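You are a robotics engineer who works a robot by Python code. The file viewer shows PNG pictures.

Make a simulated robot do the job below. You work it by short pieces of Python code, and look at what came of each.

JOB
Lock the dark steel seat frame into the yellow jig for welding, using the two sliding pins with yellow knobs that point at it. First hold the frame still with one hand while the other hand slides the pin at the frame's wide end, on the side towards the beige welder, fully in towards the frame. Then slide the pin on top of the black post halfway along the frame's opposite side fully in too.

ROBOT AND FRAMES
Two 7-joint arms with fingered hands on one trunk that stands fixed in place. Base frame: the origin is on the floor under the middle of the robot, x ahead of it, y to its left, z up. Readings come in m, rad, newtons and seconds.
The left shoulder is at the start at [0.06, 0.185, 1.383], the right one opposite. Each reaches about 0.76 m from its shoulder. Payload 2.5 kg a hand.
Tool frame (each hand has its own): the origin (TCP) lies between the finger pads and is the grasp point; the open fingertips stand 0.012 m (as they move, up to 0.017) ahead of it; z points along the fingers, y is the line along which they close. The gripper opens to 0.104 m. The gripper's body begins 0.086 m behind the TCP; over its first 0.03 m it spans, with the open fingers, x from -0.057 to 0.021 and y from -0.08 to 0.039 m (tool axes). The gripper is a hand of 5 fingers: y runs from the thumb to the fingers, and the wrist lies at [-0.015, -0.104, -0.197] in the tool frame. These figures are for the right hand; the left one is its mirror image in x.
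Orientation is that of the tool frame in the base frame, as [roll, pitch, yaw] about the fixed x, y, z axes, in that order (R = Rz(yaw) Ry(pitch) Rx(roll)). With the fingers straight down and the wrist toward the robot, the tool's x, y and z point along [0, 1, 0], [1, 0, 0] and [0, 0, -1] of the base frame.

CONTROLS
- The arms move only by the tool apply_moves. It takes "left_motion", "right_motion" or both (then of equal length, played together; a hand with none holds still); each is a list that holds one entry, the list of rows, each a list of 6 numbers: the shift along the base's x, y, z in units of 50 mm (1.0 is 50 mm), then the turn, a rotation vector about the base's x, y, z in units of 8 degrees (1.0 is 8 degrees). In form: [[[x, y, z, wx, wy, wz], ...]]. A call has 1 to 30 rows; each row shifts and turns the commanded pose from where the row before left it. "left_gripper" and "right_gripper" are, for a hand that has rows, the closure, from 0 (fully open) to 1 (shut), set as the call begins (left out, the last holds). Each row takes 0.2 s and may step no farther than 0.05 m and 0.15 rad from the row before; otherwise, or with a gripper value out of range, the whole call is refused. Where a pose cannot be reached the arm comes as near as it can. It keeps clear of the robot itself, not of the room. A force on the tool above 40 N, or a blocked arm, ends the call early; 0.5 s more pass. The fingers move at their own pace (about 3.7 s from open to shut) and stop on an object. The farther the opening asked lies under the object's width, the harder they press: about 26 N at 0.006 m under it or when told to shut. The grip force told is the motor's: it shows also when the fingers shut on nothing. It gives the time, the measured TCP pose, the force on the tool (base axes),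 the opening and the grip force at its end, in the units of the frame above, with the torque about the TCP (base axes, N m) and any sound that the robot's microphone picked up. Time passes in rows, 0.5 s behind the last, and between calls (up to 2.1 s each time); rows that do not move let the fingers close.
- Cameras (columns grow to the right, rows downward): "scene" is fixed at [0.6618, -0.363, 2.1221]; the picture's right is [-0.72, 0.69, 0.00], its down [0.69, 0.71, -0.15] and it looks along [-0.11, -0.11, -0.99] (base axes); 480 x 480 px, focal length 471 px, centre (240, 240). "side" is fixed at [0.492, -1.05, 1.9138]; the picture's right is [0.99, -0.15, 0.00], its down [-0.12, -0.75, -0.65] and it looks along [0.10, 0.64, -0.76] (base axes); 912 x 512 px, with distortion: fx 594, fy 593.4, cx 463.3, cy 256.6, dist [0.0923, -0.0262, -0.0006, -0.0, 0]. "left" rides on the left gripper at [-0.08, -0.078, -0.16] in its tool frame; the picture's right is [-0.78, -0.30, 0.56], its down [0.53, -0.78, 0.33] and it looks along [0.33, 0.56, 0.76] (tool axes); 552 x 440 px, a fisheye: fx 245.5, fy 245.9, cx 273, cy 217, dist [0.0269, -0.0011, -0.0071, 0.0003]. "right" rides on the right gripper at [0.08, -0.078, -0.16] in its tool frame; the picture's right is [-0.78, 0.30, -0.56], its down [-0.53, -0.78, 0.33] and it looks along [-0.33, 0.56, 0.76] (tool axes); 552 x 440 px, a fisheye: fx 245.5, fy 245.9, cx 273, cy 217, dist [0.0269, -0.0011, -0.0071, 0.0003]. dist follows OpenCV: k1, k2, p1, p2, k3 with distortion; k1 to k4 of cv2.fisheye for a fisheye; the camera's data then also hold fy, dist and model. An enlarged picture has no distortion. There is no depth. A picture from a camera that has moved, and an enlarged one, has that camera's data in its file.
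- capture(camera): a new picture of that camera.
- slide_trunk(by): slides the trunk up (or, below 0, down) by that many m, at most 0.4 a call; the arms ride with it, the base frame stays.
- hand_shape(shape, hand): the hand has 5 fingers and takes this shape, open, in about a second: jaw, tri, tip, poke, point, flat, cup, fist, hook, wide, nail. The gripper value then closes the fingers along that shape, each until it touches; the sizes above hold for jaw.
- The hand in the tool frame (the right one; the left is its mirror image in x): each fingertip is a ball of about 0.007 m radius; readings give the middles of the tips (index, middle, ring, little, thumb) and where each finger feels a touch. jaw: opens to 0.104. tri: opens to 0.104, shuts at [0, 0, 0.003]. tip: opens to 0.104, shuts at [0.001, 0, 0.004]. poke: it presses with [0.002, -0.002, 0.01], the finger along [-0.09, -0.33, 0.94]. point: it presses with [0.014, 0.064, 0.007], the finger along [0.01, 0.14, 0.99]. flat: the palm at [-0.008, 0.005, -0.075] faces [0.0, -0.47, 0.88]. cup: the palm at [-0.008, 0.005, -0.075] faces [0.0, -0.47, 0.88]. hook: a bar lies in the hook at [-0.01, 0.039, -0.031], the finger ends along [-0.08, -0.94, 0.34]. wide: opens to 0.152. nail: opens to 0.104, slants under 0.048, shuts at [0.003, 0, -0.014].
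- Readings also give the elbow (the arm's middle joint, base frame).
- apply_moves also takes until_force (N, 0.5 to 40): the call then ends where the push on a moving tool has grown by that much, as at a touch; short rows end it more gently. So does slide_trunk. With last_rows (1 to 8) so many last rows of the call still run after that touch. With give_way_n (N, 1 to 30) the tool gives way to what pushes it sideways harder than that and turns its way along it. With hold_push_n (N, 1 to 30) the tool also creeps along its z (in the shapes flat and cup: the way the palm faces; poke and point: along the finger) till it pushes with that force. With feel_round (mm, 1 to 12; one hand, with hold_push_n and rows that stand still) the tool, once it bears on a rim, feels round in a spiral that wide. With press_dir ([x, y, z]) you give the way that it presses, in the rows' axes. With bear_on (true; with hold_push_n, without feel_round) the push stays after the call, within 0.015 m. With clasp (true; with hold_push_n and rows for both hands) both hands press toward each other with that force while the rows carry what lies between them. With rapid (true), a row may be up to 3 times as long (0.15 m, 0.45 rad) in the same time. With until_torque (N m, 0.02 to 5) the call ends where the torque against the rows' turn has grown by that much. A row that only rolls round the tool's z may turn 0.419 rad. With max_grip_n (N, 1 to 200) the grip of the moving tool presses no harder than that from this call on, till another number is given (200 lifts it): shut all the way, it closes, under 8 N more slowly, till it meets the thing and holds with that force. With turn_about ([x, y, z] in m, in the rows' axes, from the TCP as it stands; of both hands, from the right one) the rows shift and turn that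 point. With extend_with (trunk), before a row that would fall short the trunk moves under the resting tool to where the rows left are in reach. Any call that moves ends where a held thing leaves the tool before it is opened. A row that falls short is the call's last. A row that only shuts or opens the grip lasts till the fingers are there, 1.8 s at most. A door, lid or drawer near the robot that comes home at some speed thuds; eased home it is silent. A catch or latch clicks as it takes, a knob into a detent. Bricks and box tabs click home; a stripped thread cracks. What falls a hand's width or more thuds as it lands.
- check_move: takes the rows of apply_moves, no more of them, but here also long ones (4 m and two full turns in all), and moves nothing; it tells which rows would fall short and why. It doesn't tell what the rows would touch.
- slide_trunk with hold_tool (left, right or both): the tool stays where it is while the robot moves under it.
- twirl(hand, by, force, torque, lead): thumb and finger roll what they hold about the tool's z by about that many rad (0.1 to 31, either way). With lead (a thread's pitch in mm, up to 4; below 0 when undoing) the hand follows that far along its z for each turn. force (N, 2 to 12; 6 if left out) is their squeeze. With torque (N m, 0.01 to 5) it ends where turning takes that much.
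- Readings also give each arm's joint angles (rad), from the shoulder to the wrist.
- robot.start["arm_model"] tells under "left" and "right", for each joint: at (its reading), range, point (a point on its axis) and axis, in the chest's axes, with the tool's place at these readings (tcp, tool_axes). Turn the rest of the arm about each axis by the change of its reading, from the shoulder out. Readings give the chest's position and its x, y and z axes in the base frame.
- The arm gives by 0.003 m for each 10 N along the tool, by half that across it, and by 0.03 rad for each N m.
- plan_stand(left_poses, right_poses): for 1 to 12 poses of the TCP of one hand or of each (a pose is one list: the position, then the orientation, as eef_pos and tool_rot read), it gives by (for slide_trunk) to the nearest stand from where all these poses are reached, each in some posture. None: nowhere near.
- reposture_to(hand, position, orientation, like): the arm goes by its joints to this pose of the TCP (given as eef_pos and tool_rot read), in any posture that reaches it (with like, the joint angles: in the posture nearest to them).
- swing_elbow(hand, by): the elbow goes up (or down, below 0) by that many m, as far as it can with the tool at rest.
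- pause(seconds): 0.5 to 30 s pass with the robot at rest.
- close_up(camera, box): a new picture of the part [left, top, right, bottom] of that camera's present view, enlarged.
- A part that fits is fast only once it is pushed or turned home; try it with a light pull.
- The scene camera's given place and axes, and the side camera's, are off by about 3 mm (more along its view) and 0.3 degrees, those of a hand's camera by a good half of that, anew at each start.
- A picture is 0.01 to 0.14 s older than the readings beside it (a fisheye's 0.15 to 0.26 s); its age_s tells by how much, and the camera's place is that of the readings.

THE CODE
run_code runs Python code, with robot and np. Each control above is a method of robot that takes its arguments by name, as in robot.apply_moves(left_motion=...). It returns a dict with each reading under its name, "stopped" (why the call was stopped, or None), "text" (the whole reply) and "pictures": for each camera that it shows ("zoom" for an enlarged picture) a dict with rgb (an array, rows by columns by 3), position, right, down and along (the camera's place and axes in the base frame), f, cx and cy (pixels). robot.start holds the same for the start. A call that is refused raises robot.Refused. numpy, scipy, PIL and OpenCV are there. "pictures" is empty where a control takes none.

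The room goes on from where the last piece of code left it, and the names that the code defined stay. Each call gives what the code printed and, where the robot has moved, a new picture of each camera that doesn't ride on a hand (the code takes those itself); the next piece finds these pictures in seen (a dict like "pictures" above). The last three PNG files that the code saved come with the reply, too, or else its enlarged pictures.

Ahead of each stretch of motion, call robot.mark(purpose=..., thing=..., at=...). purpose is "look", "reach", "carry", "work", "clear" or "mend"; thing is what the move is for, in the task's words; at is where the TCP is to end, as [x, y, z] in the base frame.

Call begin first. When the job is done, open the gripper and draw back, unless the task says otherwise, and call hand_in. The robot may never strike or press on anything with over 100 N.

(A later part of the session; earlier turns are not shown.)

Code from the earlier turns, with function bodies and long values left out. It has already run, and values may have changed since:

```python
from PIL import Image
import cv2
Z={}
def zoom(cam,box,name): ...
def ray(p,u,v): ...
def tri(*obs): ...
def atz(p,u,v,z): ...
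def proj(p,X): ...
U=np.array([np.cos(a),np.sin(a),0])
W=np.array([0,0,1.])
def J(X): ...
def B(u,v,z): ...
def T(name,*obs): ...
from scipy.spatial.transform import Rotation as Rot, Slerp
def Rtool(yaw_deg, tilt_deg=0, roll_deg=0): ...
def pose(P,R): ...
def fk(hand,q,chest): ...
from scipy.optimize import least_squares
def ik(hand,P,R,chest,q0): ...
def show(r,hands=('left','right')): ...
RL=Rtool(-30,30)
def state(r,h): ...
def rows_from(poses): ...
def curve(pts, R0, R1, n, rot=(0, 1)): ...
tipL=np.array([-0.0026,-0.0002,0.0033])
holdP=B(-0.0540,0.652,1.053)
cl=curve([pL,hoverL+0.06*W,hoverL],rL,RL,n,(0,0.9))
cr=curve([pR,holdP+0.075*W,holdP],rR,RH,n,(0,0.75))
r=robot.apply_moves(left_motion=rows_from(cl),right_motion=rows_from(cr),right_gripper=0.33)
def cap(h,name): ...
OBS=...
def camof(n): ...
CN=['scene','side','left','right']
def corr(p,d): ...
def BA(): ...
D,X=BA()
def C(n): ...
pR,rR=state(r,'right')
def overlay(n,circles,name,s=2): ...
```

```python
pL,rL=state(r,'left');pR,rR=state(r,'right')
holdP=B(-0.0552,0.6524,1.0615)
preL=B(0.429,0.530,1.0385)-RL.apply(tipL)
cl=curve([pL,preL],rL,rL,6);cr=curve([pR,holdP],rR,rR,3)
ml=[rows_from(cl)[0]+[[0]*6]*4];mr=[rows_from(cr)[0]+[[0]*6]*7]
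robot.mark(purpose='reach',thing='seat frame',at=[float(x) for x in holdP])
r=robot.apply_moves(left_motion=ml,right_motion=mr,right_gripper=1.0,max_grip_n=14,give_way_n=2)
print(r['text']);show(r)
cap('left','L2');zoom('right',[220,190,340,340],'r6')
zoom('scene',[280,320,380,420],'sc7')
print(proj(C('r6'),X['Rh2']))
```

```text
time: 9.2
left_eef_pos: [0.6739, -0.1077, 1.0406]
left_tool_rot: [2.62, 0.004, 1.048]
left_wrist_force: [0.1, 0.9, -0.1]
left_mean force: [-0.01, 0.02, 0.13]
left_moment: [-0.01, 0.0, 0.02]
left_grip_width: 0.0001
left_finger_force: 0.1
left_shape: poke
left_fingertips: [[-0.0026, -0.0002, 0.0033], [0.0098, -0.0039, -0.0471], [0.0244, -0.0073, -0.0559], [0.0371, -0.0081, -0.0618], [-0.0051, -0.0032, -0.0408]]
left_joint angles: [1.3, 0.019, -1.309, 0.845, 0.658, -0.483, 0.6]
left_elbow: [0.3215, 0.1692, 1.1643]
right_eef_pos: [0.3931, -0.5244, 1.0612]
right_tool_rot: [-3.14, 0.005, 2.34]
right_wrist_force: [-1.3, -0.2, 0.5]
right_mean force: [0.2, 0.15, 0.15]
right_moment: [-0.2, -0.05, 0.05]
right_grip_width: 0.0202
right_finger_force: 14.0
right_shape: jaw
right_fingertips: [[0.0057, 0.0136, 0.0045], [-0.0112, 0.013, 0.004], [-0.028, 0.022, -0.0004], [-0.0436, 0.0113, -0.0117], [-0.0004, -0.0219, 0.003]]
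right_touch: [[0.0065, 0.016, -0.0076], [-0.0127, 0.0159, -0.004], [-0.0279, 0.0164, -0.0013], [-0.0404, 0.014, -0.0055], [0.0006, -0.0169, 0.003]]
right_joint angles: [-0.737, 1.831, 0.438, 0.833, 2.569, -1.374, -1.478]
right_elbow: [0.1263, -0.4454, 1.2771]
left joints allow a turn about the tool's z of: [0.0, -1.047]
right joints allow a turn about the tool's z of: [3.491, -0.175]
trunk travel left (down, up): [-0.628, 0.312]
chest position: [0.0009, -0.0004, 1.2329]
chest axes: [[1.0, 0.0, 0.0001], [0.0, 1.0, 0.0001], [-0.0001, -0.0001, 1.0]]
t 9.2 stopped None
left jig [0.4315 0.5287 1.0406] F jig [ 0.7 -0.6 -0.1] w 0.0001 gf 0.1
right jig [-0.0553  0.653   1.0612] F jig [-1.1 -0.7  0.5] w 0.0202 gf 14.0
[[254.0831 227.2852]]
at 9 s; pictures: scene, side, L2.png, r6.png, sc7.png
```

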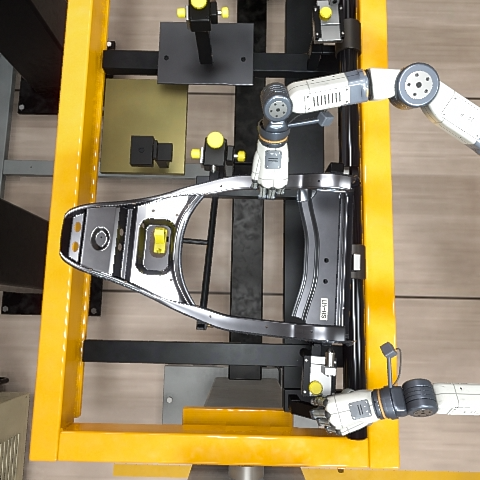

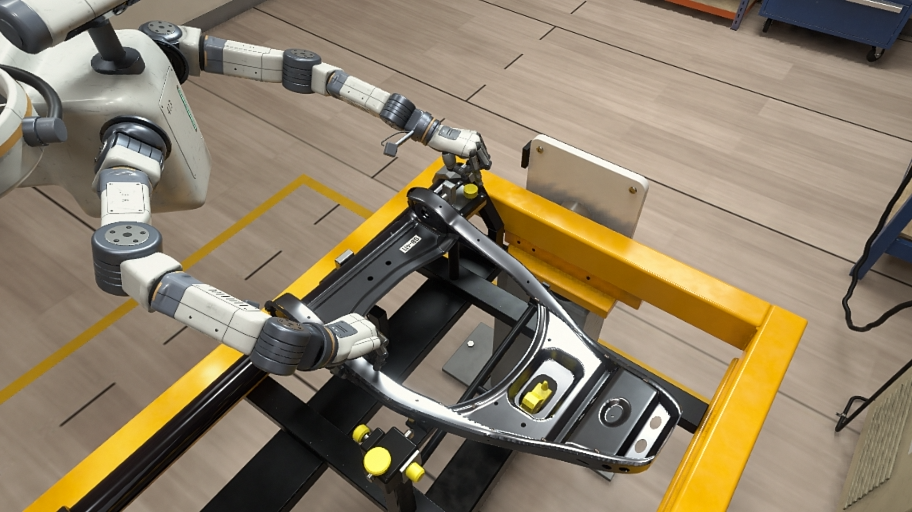

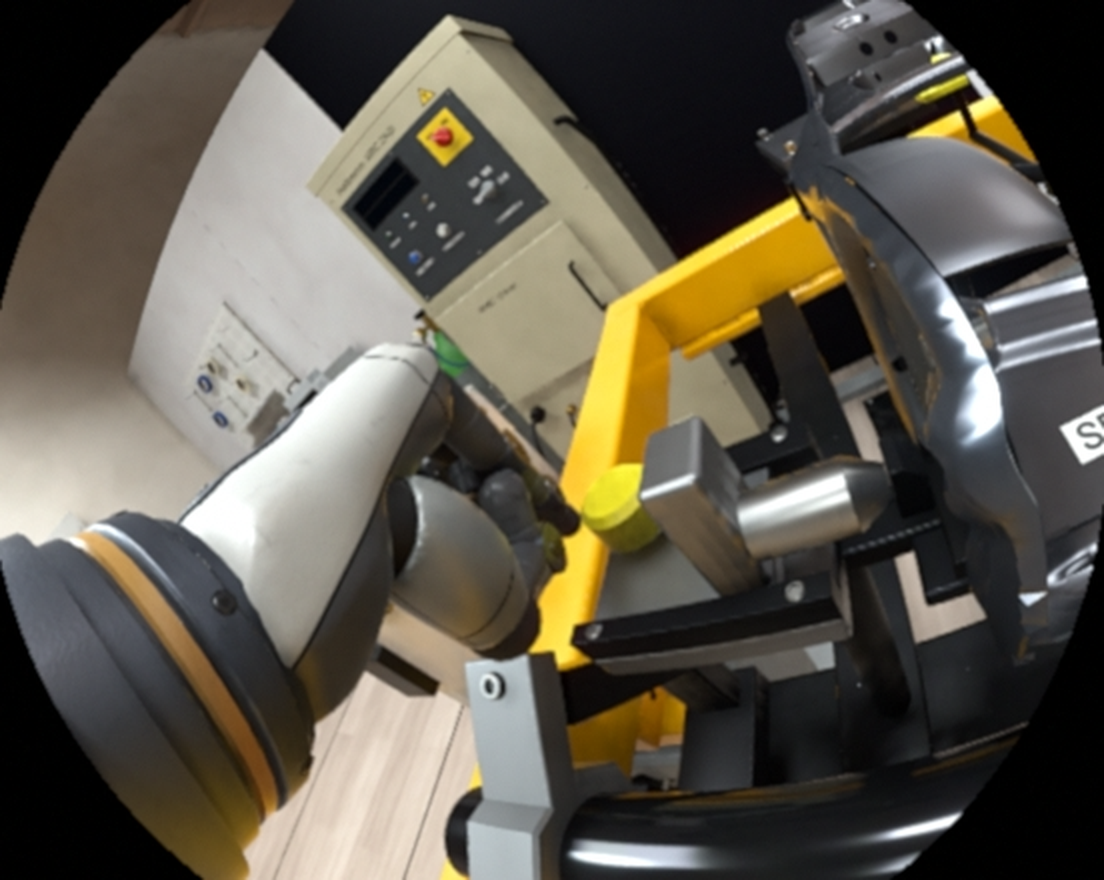

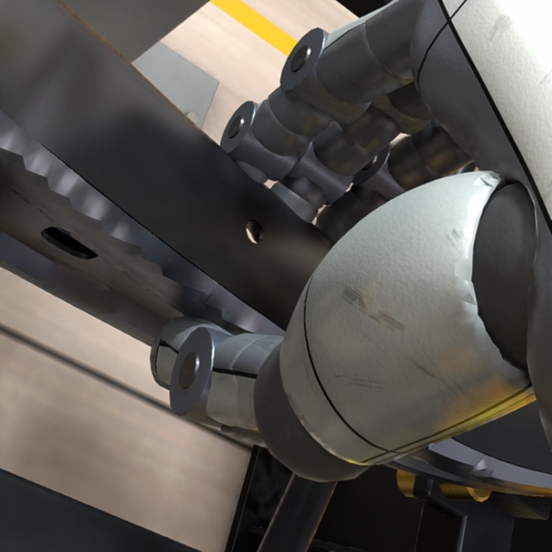

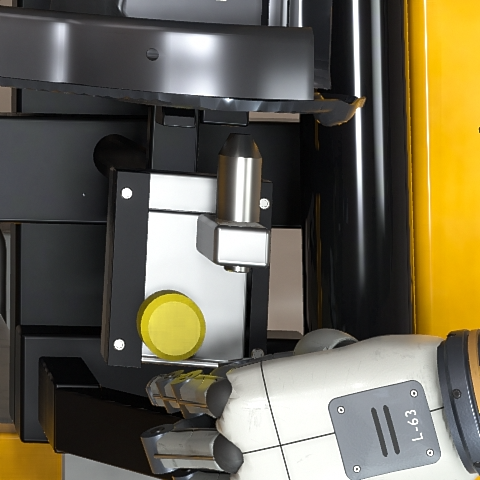

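```python
robot.mark(purpose='work',thing='seat frame (hold it still)',at=[float(x) for x in holdP])
r=robot.apply_moves(right_motion=[[[0]*6]*4],hold_push_n=5,bear_on=True)
show(r);print(r.get('right_touch'),r.get('right_mean force'))
pL,rL=state(r,'left')
robot.mark(purpose='work',thing="pin at the frame's wide end",at=[float(x) for x in pL-0.04*U])
step=[float(x) for x in -U*0.0025/0.05]+[0,0,0]
r=robot.apply_moves(left_motion=[[step]*21],until_force=14)
print(r['text']);show(r)
cap('left','L3');zoom('side',[410,140,510,240],'sd7');zoom('scene',[280,320,380,420],'sc8')
```

```text
t 10.1 stopped None
left jig [0.432  0.5288 1.0402] F jig [-0.2  0.4 -0.2] w 0.0001 gf 0.0
right jig [-0.0549  0.653   1.061 ] F jig [-3.  -2.4  4.9] w 0.0183 gf 14.4
[[0.0049, 0.016, -0.0079], [-0.0121, 0.0149, -0.0042], [-0.0281, 0.0167, -0.002], [-0.0401, 0.0128, -0.0048], [0.0004, -0.0166, 0.0034]] [-2.98, -0.08, 3.22]
time: 14.8
left_eef_pos: [0.6388, -0.1358, 1.0401]
left_tool_rot: [2.622, -0.003, 1.062]
left_wrist_force: [8.4, 8.3, 1.7]
left_moment: [-0.04, 0.07, 0.01]
left_grip_width: 0.0001
left_finger_force: 0.0
left_shape: poke
left_fingertips: [[-0.0023, 0.0038, 0.004], [0.0098, -0.0039, -0.0471], [0.0244, -0.0073, -0.0559], [0.0371, -0.0081, -0.0618], [-0.0051, -0.0032, -0.0408]]
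left_touch: [[-0.0061, 0.0043, -0.0041], -, -, -, -]
left_joint angles: [1.232, 0.016, -1.262, 1.045, 0.407, -0.654, 0.794]
left_elbow: [0.3167, 0.172, 1.1472]
right_eef_pos: [0.3934, -0.524, 1.0609]
right_tool_rot: [-3.137, 0.013, 2.345]
right_wrist_force: [-5.3, -1.8, 4.8]
right_still pressing with: 5
right_moment: [-0.29, -0.17, 0.06]
right_grip_width: 0.018
right_finger_force: 14.3
right_shape: jaw
right_fingertips: [[0.0057, 0.013, 0.0022], [-0.0111, 0.0122, 0.0037], [-0.0276, 0.0213, 0.0], [-0.0427, 0.0112, -0.0121], [-0.0004, -0.0219, 0.003]]
right_touch: [[0.0058, 0.0159, -0.0084], [-0.0112, 0.0149, -0.005], [-0.0276, 0.0168, -0.0016], [-0.0396, 0.0132, -0.0046], [0.0002, -0.0171, 0.0032]]
right_joint angles: [-0.74, 1.831, 0.44, 0.834, 2.567, -1.37, -1.487]
right_elbow: [0.1244, -0.4445, 1.2757]
left joints allow a turn about the tool's z of: [0.349, -0.873]
trunk travel left (down, up): [-0.628, 0.312]
chest position: [0.0007, 0.0024, 1.2315]
chest axes: [[1.0, 0.0, 0.0], [0.0, 1.0, -0.0014], [0.0, 0.0014, 1.0]]
heard: click
t 14.8 stopped None
left jig [0.3866 0.5263 1.0401] F jig [11.8 -0.6  1.7] w 0.0001 gf 0.0
right jig [-0.0549  0.6529  1.0609] F jig [-5.2 -2.2  4.8] w 0.018 gf 14.3
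at 15 s; pictures: scene, side, L3.png, sd7.png, sc8.png
```

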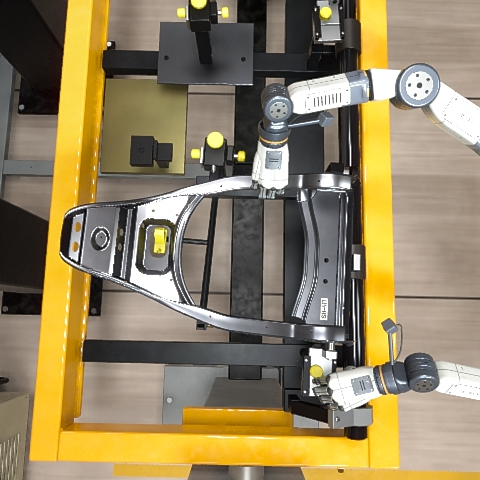

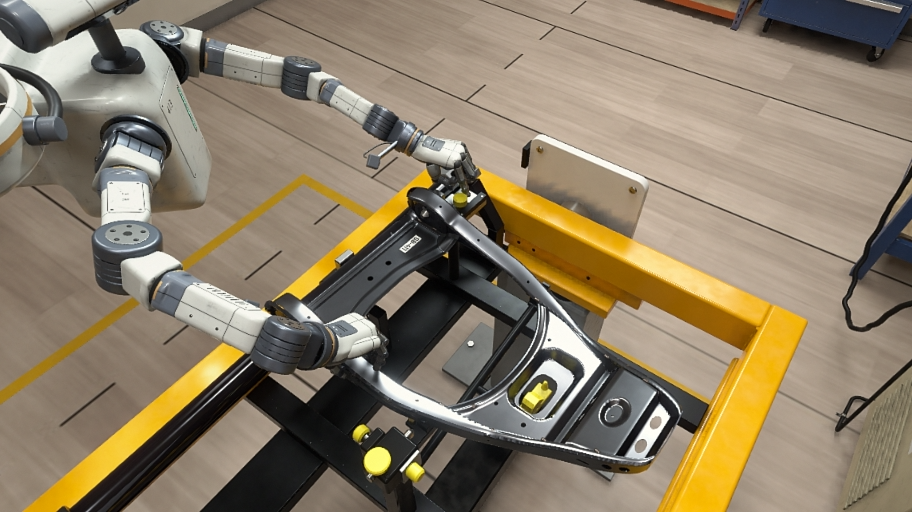

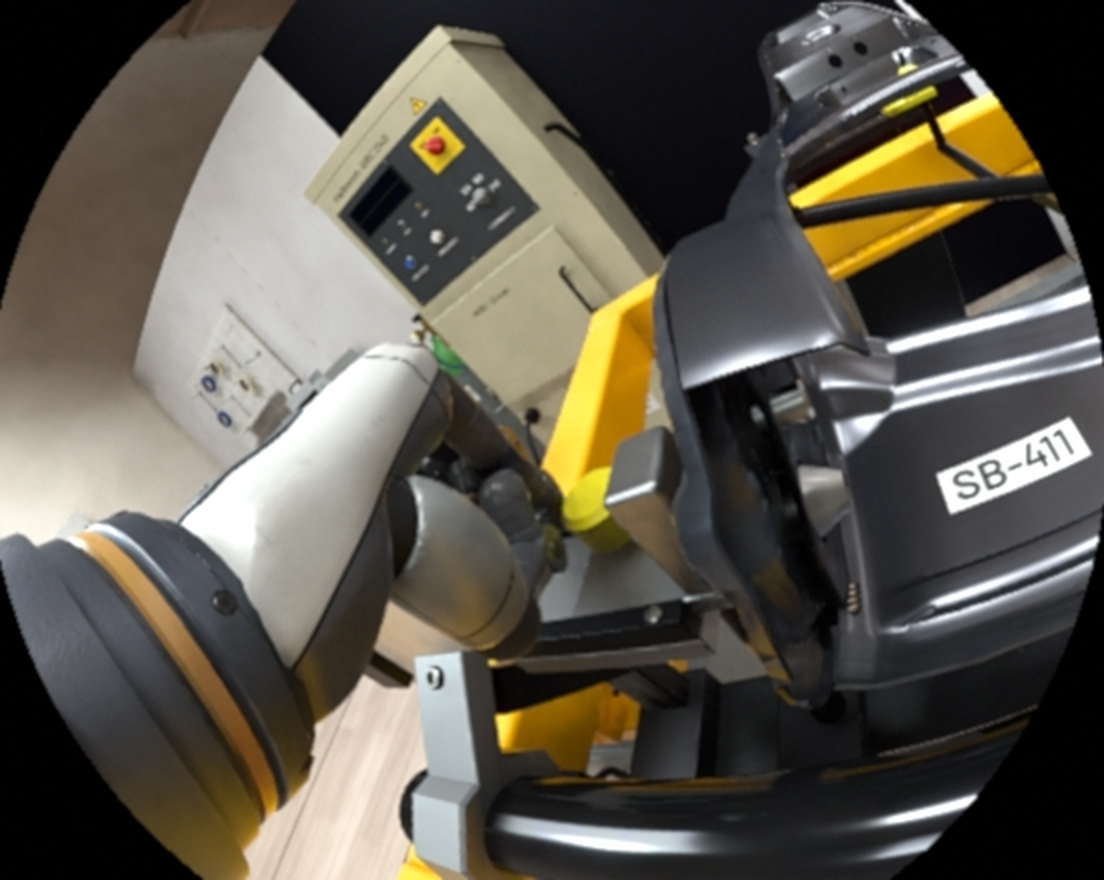

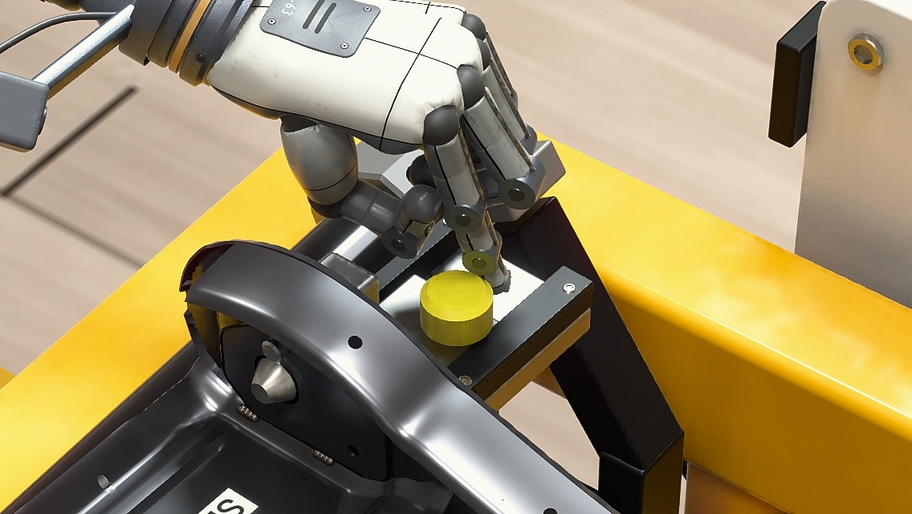

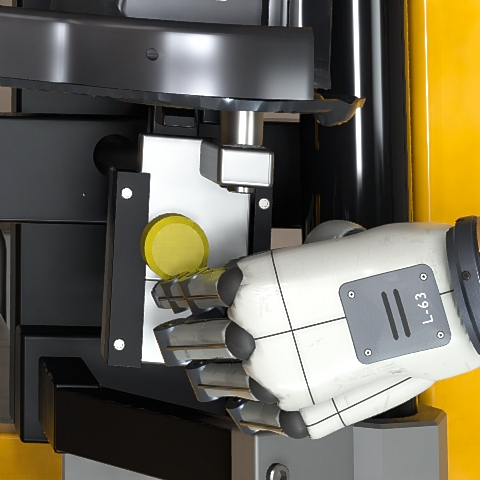

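```python
def yellow(n,near,rad=60):
    hsv=cv2.cvtColor(np.ascontiguousarray(Z[n]['rgb']),cv2.COLOR_RGB2HSV)
    m=(hsv[...,0]>=25)&(hsv[...,0]<=38)&(hsv[...,1]>50)&(hsv[...,2]>60)
    yy,xx=np.nonzero(m);k=np.hypot(xx-near[0],yy-near[1])<rad
    return xx[k].min(),xx[k].max(),yy[k].min(),yy[k].max()
print(yellow('sc1',(172,326),40),yellow('sc8',(175,247),40))
print(J(atz(C('sc1'),172,291,1.04)),J(atz(C('sc8'),175,213,1.04)))
pL,rL=state(r,'left')
robot.mark(purpose='work',thing="pin at the frame's wide end",at=[float(x) for x in pL-0.002*U])
step=[float(x) for x in -U*0.0013/0.05]+[0,0,0]
r=robot.apply_moves(left_motion=[[step]*3],until_force=8)
show(r);print(r['left_fingertips'][0],r.get('left_touch'),r.get('heard'))
zoom('side',[410,140,510,240],'sd8');zoom('scene',[280,320,380,420],'sc9')
print(yellow('sc9',(175,247),40),yellow('sd7',(456,310),45),yellow('sd8',(456,310),45))
```

```text
(np.int64(136), np.int64(205), np.int64(290), np.int64(360)) (np.int64(140), np.int64(209), np.int64(213), np.int64(284))
[0.3852 0.5308 1.04  ] [0.3499 0.5313 1.04  ]
t 15.9 stopped None
left jig [0.3868 0.526  1.0402] F jig [18.1  3.   2.9] w 0.0001 gf 0.1
right jig [-0.0546  0.653   1.0609] F jig [-5.7 -3.2  3.5] w 0.0179 gf 13.5
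[-0.002, 0.0029, 0.0045] [[-0.0063, 0.0039, -0.004], None, None, None, None] None
(np.int64(140), np.int64(210), np.int64(213), np.int64(283)) (np.int64(419), np.int64(494), np.int64(266), np.int64(346)) (np.int64(419), np.int64(494), np.int64(266), np.int64(346))
at 16 s; pictures: scene, side, sd8.png, sc9.png
```

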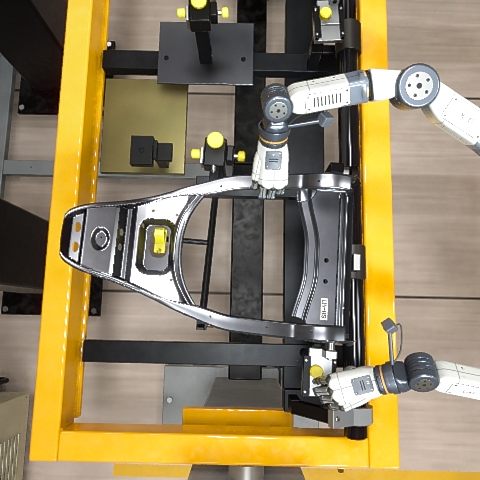

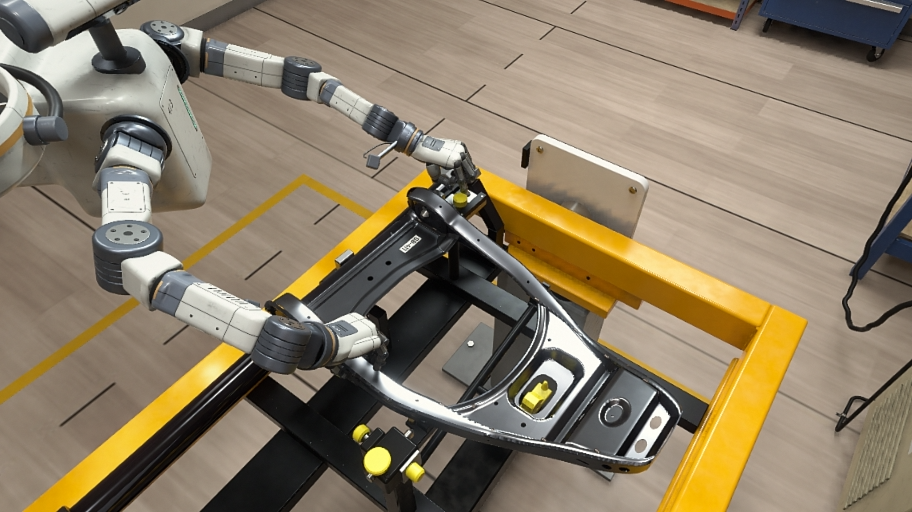

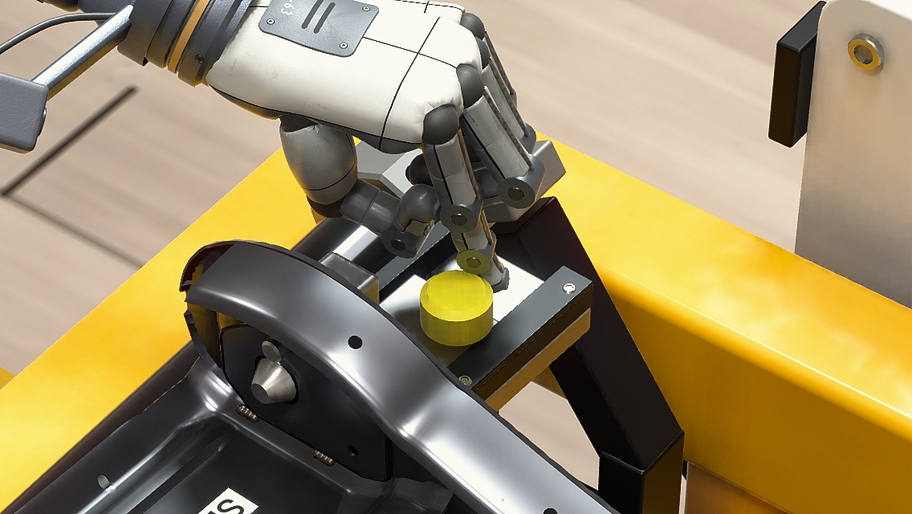

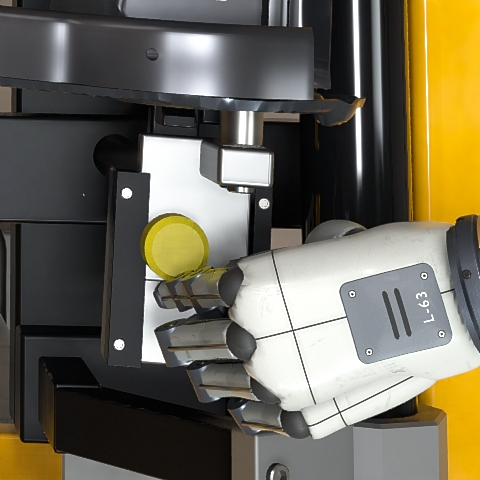

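```python
pL,rL=state(r,'left');pR,rR=state(r,'right')
endL=pL+B(0.04,-0.10,0.13)
cl=curve([pL,pL+B(0.05,0,0.0),pL+B(0.04,0,0.08),endL],rL,rL,10)
upR=pR+B(-0.008,0.012,0.055)
cr=curve([pR,pR+0.04*W,upR],rR,rR,4)
robot.mark(purpose='clear',thing="seat frame and the pin at its wide end",at=[float(x) for x in upR])
r=robot.apply_moves(left_motion=rows_from(cl),right_motion=[[[0]*6]*6+rows_from(cr)[0]],right_gripper=0.42)
show(r)
pR,rR=state(r,'right')
R2=Rtool(-52,22);tipR=np.array([0.0026,-0.0002,0.0033])
pre2=B(-0.184,0.800,1.0610)-R2.apply(tipR)
cr=curve([pR,pR+B(-0.07,0.07,0.02),pre2+B(-0.012,0,0.06),pre2],rR,R2,20,(0,0.92))
rw=np.array(rows_from(cr)[0]);print(np.linalg.norm(rw[:,3:],axis=1).max()*np.radians(8))
for p,R_ in cr[::2]: print(J(p),J(p+R_.apply([0.08,-0.078,-0.16])))
print(robot.check_move(right_motion=rows_from(cr))['text'])
zoom('scene',[280,320,380,420],'sc10');print(yellow('sc10',(175,247),40))
```

```text
t 18.4 stopped None
left jig [0.4126 0.4285 1.1715] F jig [-0.6 -0.7  0.6] w 0.0001 gf 0.1
right jig [-0.0641  0.6652  1.1132] F jig [ 0.1  0.1 -0.3] w 0.0602 gf 0.1
0.12309145897265282
[-0.0641  0.6652  1.1132] [-0.1456  0.5888  1.2732]
[-0.0752  0.6763  1.1161] [-0.1517  0.5895  1.2733]
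[-0.0925  0.6935  1.1197] [-0.1589  0.5915  1.2723]
[-0.1136  0.7147  1.1223] [-0.1638  0.5958  1.2688]
[-0.1357  0.7371  1.1224] [-0.1635  0.6036  1.2619]
[-0.1561  0.7582  1.1187] [-0.157   0.6153  1.2515]
[-0.1722  0.7757  1.1108] [-0.1444  0.6302  1.2378]
[-0.1826  0.7881  1.0994] [-0.1279  0.6466  1.2221]
[-0.1873  0.7953  1.0861] [-0.1102  0.6622  1.2061]
[-0.1878  0.7983  1.0733] [-0.0994  0.6714  1.1924]
[-0.1865  0.7988  1.0641] [-0.0982  0.672   1.1833]
every row is in reach
right fingertips at the last pose, as now bent (base frame): [[0.419, -0.744, 1.075], [0.406, -0.755, 1.076], [0.392, -0.765, 1.079], [0.378, -0.771, 1.091], [0.372, -0.693, 1.048]]
(np.int64(139), np.int64(208), np.int64(213), np.int64(282))
at 18 s; pictures: scene, side, sc10.png
```

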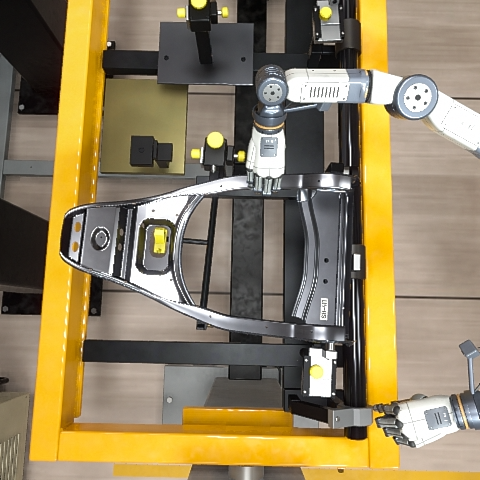

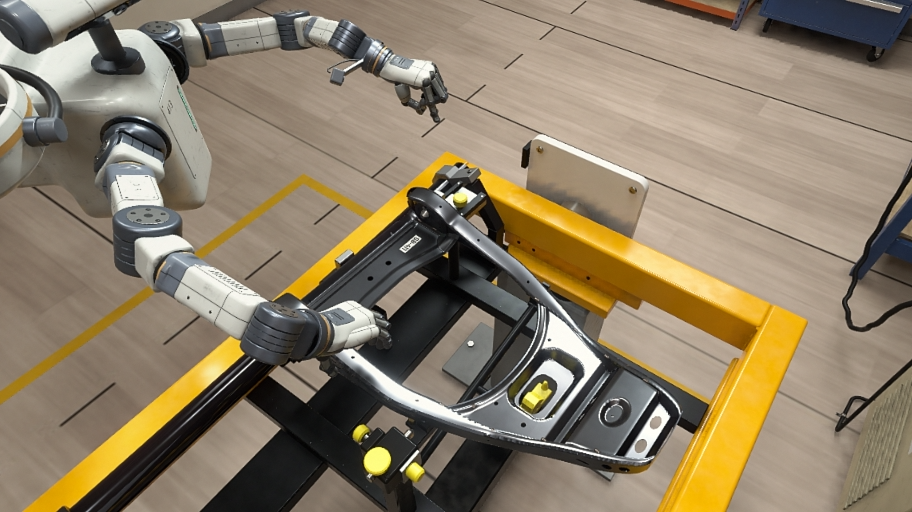

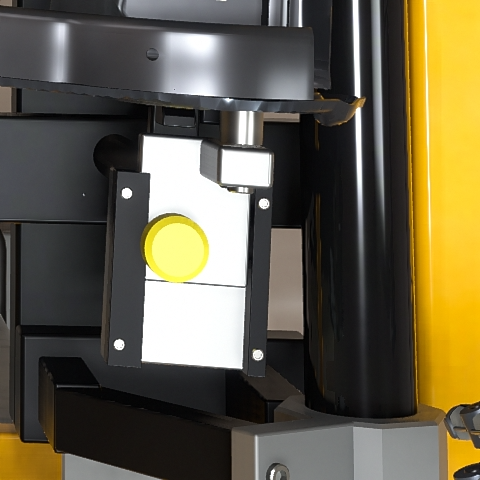

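```python
robot.mark(purpose='reach',thing='yellow knob of the pin on top of the black post',at=[float(x) for x in pre2])
r=robot.hand_shape(shape='poke',hand='right')
pR,rR=state(r,'right')
cr=curve([pR,pR+B(-0.07,0.07,0.02),pre2+B(-0.012,0,0.06),pre2],rR,R2,19,(0,0.92))
r=robot.apply_moves(right_motion=rows_from(cr))
print(r['text']);show(r)
pR,rR=state(r,'right');print('tip',J(pR+rR.apply(r['right_fingertips'][0])),'elbow',J(r['right_elbow']))
cap('right','R2');zoom('right',[170,180,310,320],'r7');zoom('side',[310,390,450,510],'sd9')
```

```text
time: 24.2
left_eef_pos: [0.5932, -0.046, 1.1714]
left_tool_rot: [2.62, 0.001, 1.047]
left_wrist_force: [-0.4, 0.0, 0.0]
left_moment: [-0.01, -0.01, -0.03]
left_grip_width: 0.0001
left_finger_force: 0.0
left_shape: poke
left_fingertips: [[-0.0035, 0.0002, 0.0032], [0.0098, -0.0039, -0.0471], [0.0244, -0.0073, -0.0559], [0.0371, -0.0081, -0.0618], [-0.0051, -0.0032, -0.0408]]
left_joint angles: [1.431, 0.407, -1.169, 1.583, 0.744, -0.951, 0.716]
left_elbow: [0.3163, 0.2744, 1.207]
right_eef_pos: [0.3936, -0.7194, 1.0657]
right_tool_rot: [2.752, -0.001, 0.662]
right_wrist_force: [-0.8, 0.2, -0.1]
right_moment: [-0.01, -0.02, 0.0]
right_grip_width: 0.0
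right_finger_force: 0.1
right_shape: poke
right_fingertips: [[0.0018, 0.001, 0.003], [-0.0099, -0.0034, -0.0469], [-0.0246, -0.0073, -0.0553], [-0.0385, -0.0076, -0.0611], [0.006, -0.0029, -0.0408]]
right_joint angles: [-0.133, 1.262, 0.536, 1.18, 0.707, -0.838, 0.482]
right_elbow: [0.0652, -0.4457, 1.158]
right joints allow a turn about the tool's z of: [1.396, -0.698]
trunk travel left (down, up): [-0.628, 0.312]
chest position: [-0.0004, 0.001, 1.2324]
chest axes: [[1.0, 0.0, 0.0], [0.0, 1.0, 0.0], [0.0, 0.0, 1.0]]
t 24.2 stopped None
left jig [0.4123 0.429  1.1714] F jig [-0.3 -0.3  0. ] w 0.0001 gf 0.0
right jig [-0.1847  0.799   1.0657] F jig [-0.5 -0.7 -0.1] w 0.0 gf 0.1
tip [-0.183   0.8011  1.0633] elbow [-0.2478  0.3761  1.158 ]
at 24 s; pictures: scene, side, R2.png, r7.png, sd9.png
```

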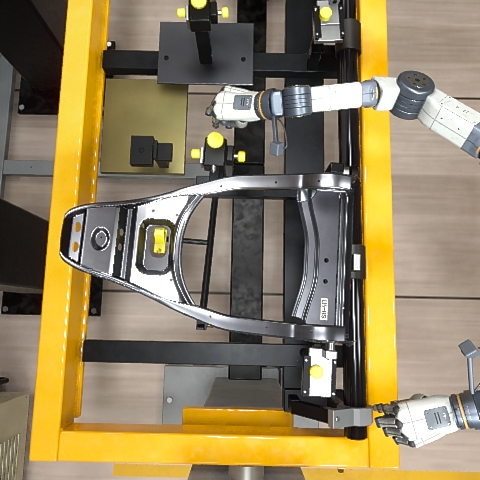

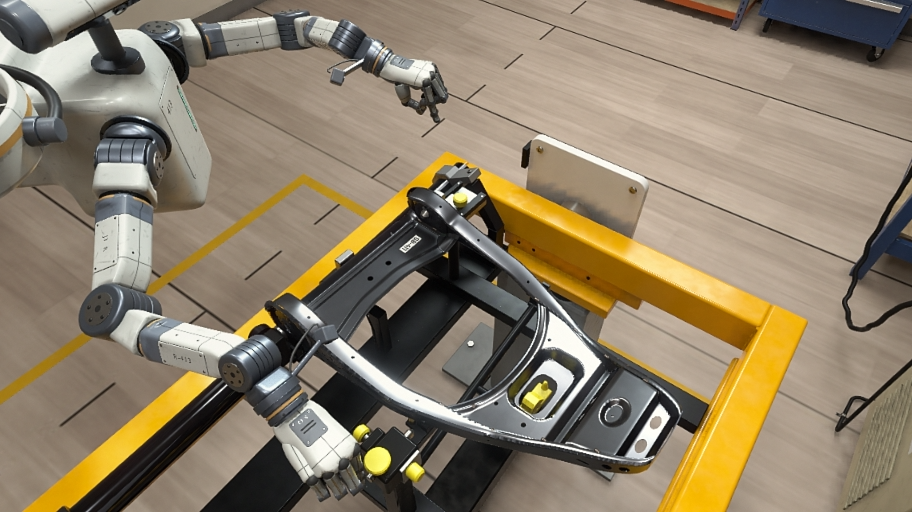

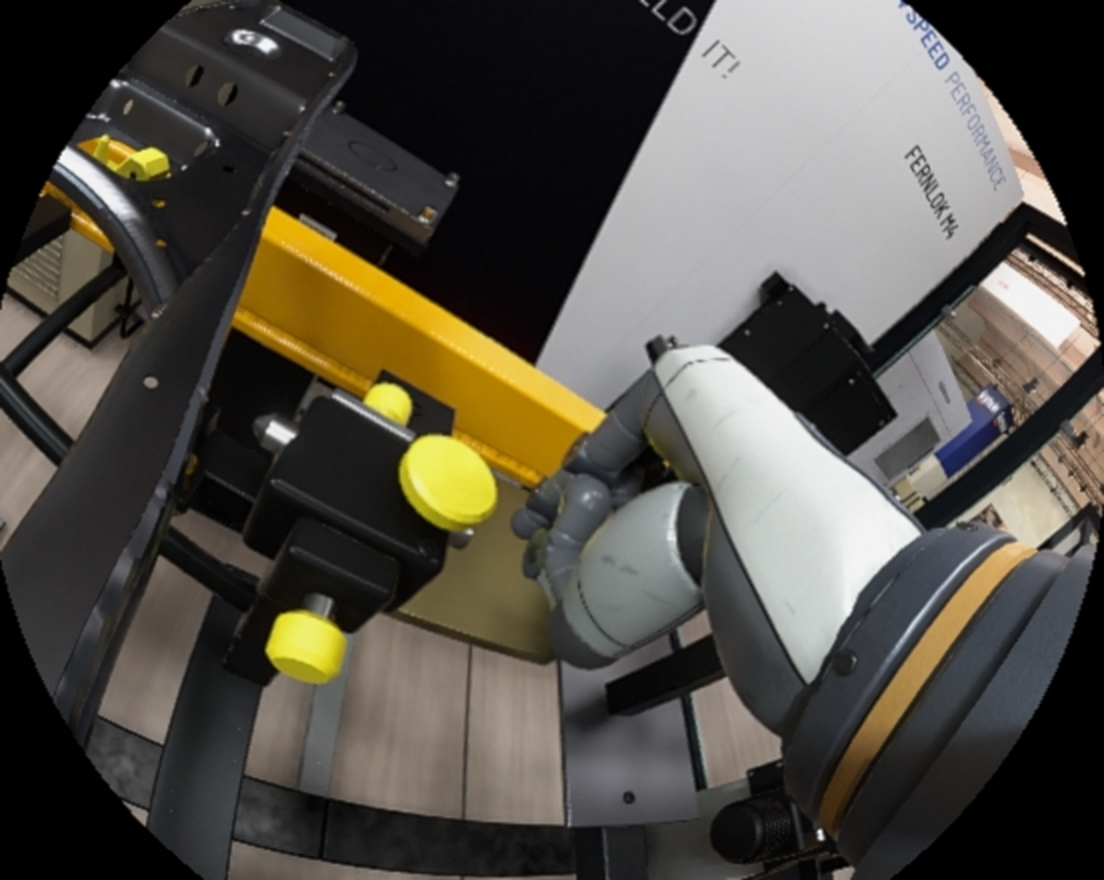

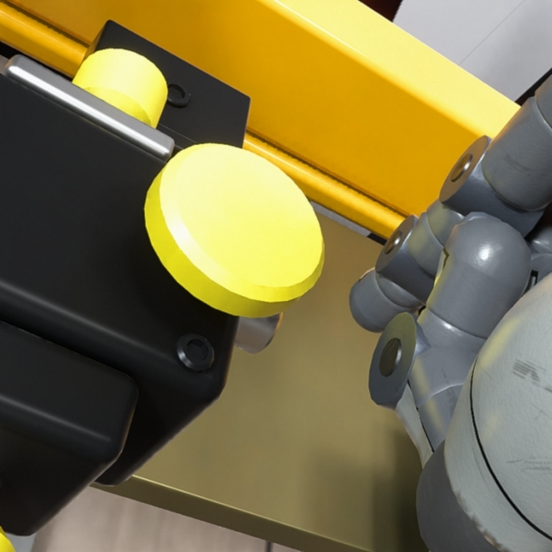

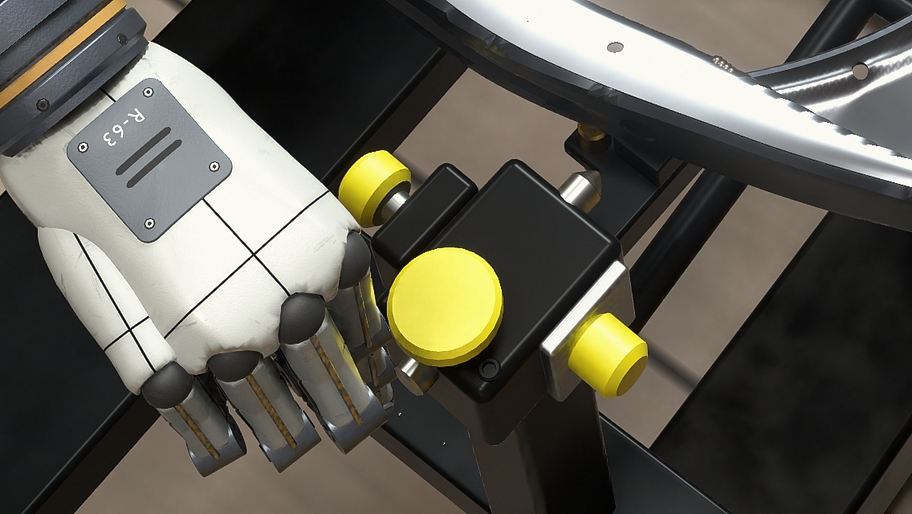

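```python
OBS['k2'].append(('r7',244,215));OBS['k2s'].append(('r7',196,351));OBS['Rh3'].append(('R2',75.3,191))
D,X=BA()
for k in ('k2','k2s','Rh3'):print(k,J(X[k]))
tip=pR+rR.apply(r['right_fingertips'][0])
overlay('r7',[(X['k2'],0.018,(255,0,0)),(X['k2']-0.002*W,0.0195,(0,0,255)),(X['k2']-0.007*W,0.0195,(255,0,255)),(tip,0.007,(0,255,0))],'o2')
```

```text
rms 0.30760928852164343
k2 [-0.1468  0.8     1.0677]
k2s [-0.1505  0.7792  1.0494]
Rh3 [-0.0388  0.7778  1.0566]
at 24 s; pictures: o2.png
```

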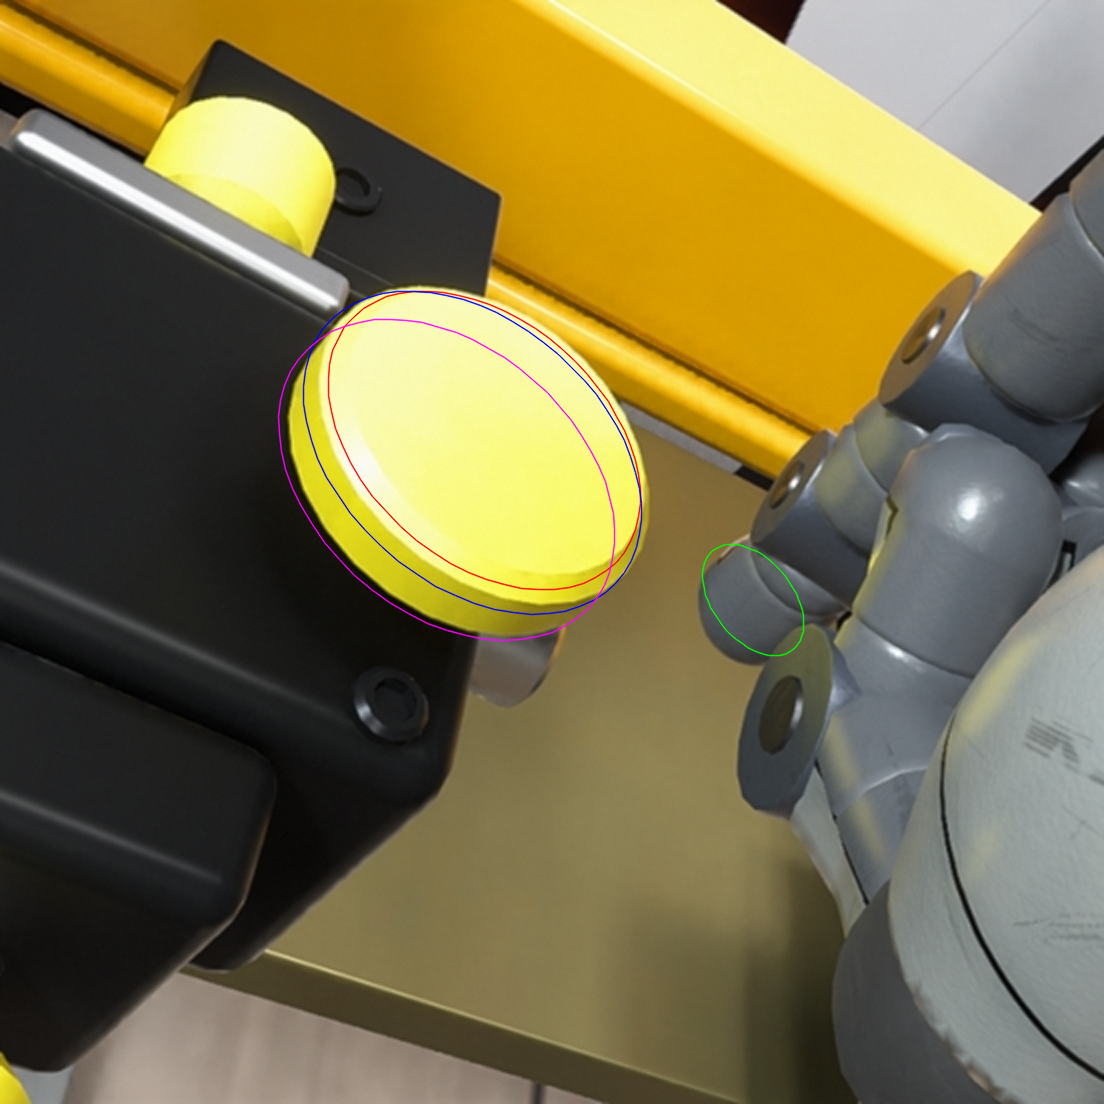

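```python
robot.mark(purpose='work',thing='pin on top of the black post',at=[float(x) for x in pR+0.04*U-0.0024*W])
def row(d): return [float(x) for x in d/0.05]+[0,0,0]
rows=[row(B(0.0028,-0.0003,-0.0008))]*3+[row(U*0.0025)]*21
r=robot.apply_moves(right_motion=[rows],until_force=14)
print(r['text']);show(r)
pR,rR=state(r,'right');print('tip',J(pR+rR.apply(r['right_fingertips'][0])))
cap('right','R3');zoom('side',[310,390,450,510],'sd10');zoom('scene',[175,115,255,195],'sc11')
```

```text
time: 29.4
left_eef_pos: [0.5927, -0.0471, 1.1713]
left_tool_rot: [2.62, 0.001, 1.047]
left_wrist_force: [-0.2, 0.3, 0.3]
left_moment: [0.02, -0.01, 0.02]
left_grip_width: 0.0001
left_finger_force: 0.0
left_shape: poke
left_fingertips: [[-0.0035, 0.0002, 0.0032], [0.0098, -0.0039, -0.0471], [0.0244, -0.0073, -0.0559], [0.0371, -0.0081, -0.0618], [-0.0051, -0.0032, -0.0408]]
left_joint angles: [1.431, 0.407, -1.169, 1.583, 0.745, -0.951, 0.716]
left_elbow: [0.3163, 0.2744, 1.207]
right_eef_pos: [0.428, -0.688, 1.0638]
right_tool_rot: [2.757, 0.005, 0.659]
right_wrist_force: [-3.1, -5.1, -0.3]
right_moment: [0.04, -0.02, -0.01]
right_grip_width: 0.0
right_finger_force: 0.1
right_shape: poke
right_fingertips: [[0.0018, 0.001, 0.003], [-0.0099, -0.0034, -0.0469], [-0.0246, -0.0073, -0.0553], [-0.0385, -0.0076, -0.0611], [0.006, -0.0029, -0.0408]]
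right_touch: [[0.008, 0.0039, -0.006], -, -, -, -]
right_joint angles: [0.019, 1.319, 0.25, 1.25, 0.632, -0.874, 0.714]
right_elbow: [0.0808, -0.4493, 1.1689]
right joints allow a turn about the tool's z of: [1.396, -0.873]
trunk travel left (down, up): [-0.627, 0.313]
chest position: [-0.0013, -0.0012, 1.2314]
chest axes: [[1.0, 0.0, 0.0006], [0.0, 1.0, 0.0008], [-0.0006, -0.0008, 1.0]]
heard: click
stopped in row 24 (right hand): the force on the tool changed by as much as was asked; the commanded pose now lies on the row's line, as far along as the tool got
t 29.4 stopped stopped in row 24 (right hand): the force on the tool changed by as much as was asked; the commanded pose now lies on the row's line, as far along as the tool got
left jig [0.4112 0.4294 1.1713] F jig [ 0.1 -0.4  0.3] w 0.0001 gf 0.0
right jig [-0.1381  0.7984  1.0638] F jig [-5.7  1.7 -0.3] w 0.0 gf 0.1
tip [-0.1365  0.8006  1.0614]
at 29 s; pictures: scene, side, R3.png, sd10.png, sc11.png
```

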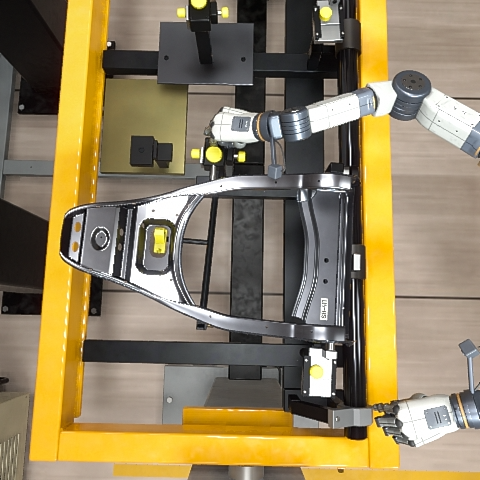

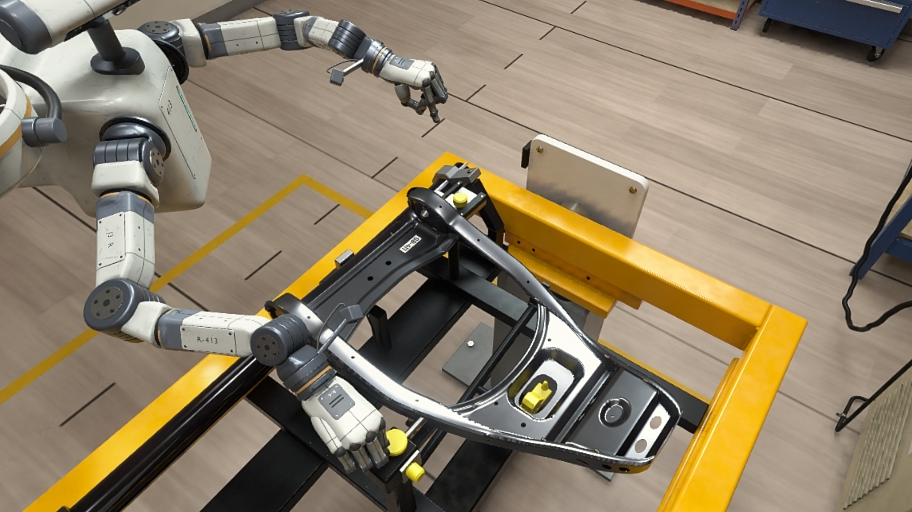

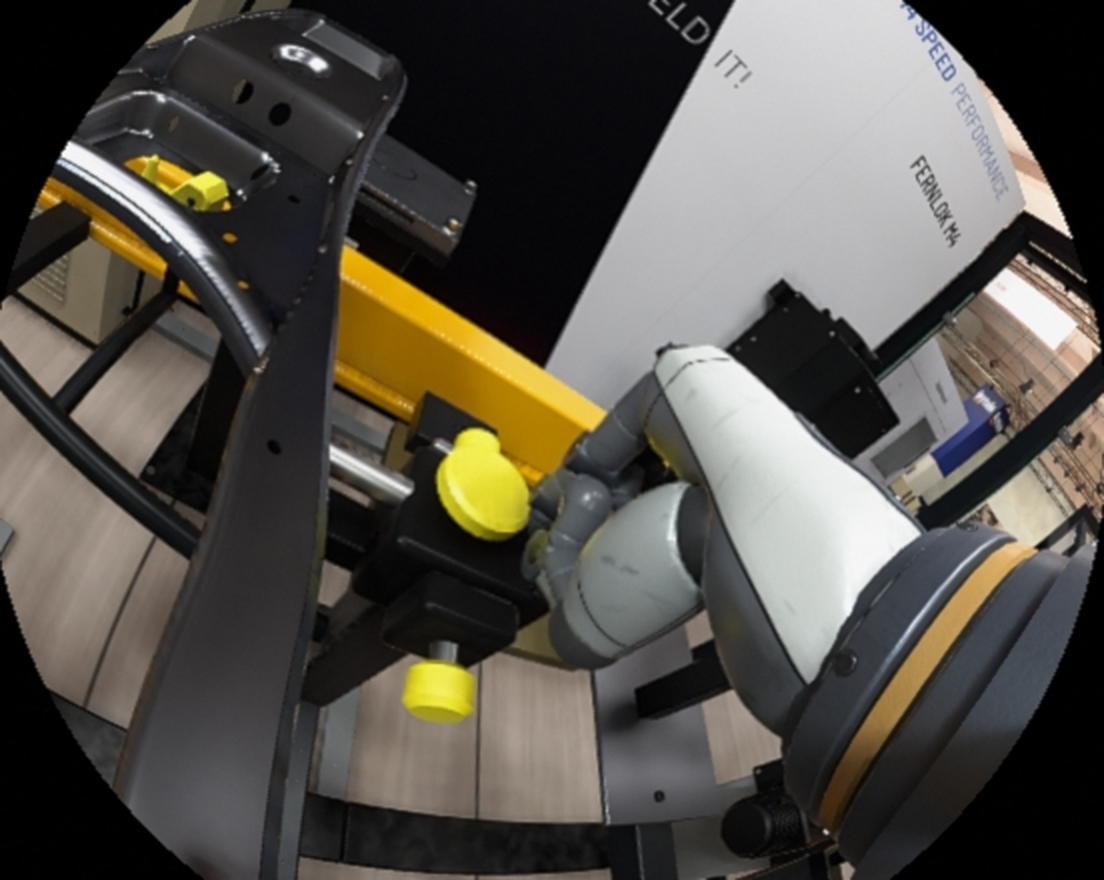

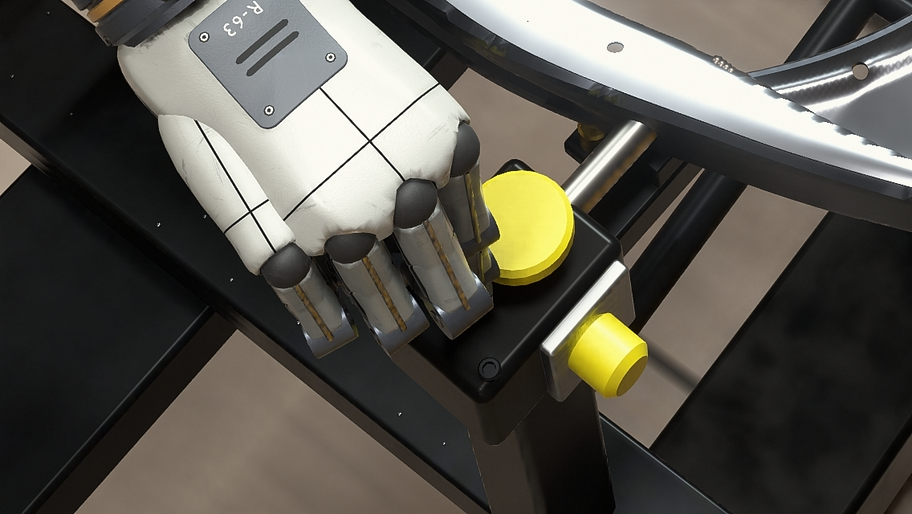

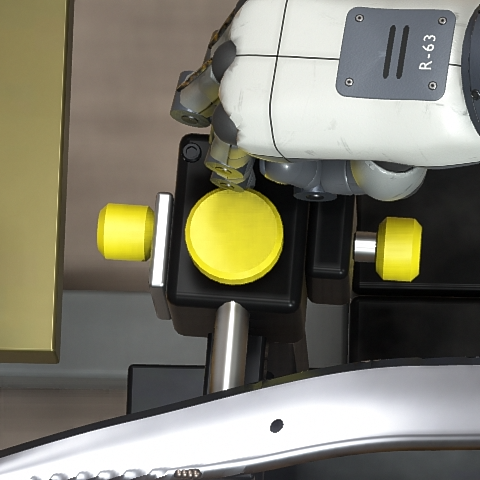

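```python
a0=yellow('sc2',(241,150),55);a1=yellow('sc11',(234,236),52);print(a0,a1)
print(J(atz(C('sc2'),(a0[0]+a0[1])/2,a0[3],1.062)),J(atz(C('sc11'),(a1[0]+a1[1])/2,a1[3],1.062)))
b0=yellow('sd9',(445,305),64);b1=yellow('sd10',(520,228),64);print(b0,b1)
print(J(atz(C('sd9'),b0[1]-57,b0[2],1.0675)),J(atz(C('sd10'),b1[1]-57,b1[2],1.0675)))
```

```text
(np.int64(191), np.int64(291), np.int64(100), np.int64(199)) (np.int64(184), np.int64(283), np.int64(185), np.int64(284))
[-0.1277  0.799   1.062 ] [-0.093   0.7989  1.062 ]
(np.int64(384), np.int64(503), np.int64(247), np.int64(365)) (np.int64(464), np.int64(574), np.int64(169), np.int64(285))
[-0.1332  0.7877  1.0675] [-0.0979  0.7869  1.0675]
at 29 s; pictures: none, as the robot has not moved
```

```python
pR,rR=state(r,'right')
endR=pR+B(-0.055,-0.10,0.14)
cr=curve([pR,pR+B(-0.04,0,0.004),pR+B(-0.045,0,0.08),endR],rR,rR,10)
robot.mark(purpose='clear',thing='pin on top of the black post',at=[float(x) for x in endR])
r=robot.apply_moves(right_motion=rows_from(cr))
show(r);print(r.get('heard'))
zoom('scene',[175,115,255,195],'sc12');zoom('scene',[280,320,380,420],'sc13')
print(yellow('sc12',(234,236),52),yellow('sc13',(175,247),40))
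zoom('side',[410,140,510,240],'sd11');zoom('side',[330,390,450,510],'sd12')
Image.fromarray(np.vstack([np.hstack([Z['sc1']['rgb'],Z['sc13']['rgb']]),np.hstack([Z['sc2']['rgb'],Z['sc12']['rgb']])])).save('cmp.png')
```

```text
t 31.9 stopped None
left jig [0.4121 0.4295 1.1709] F jig [-1.1 -0.3  0. ] w 0.0001 gf 0.0
right jig [-0.1916  0.6976  1.2024] F jig [-0.5  0.7 -0.4] w 0.0 gf 0.1
None
(np.int64(183), np.int64(284), np.int64(185), np.int64(284)) (np.int64(139), np.int64(208), np.int64(213), np.int64(282))
at 32 s; pictures: scene, side, sd11.png, sd12.png, cmp.png
```

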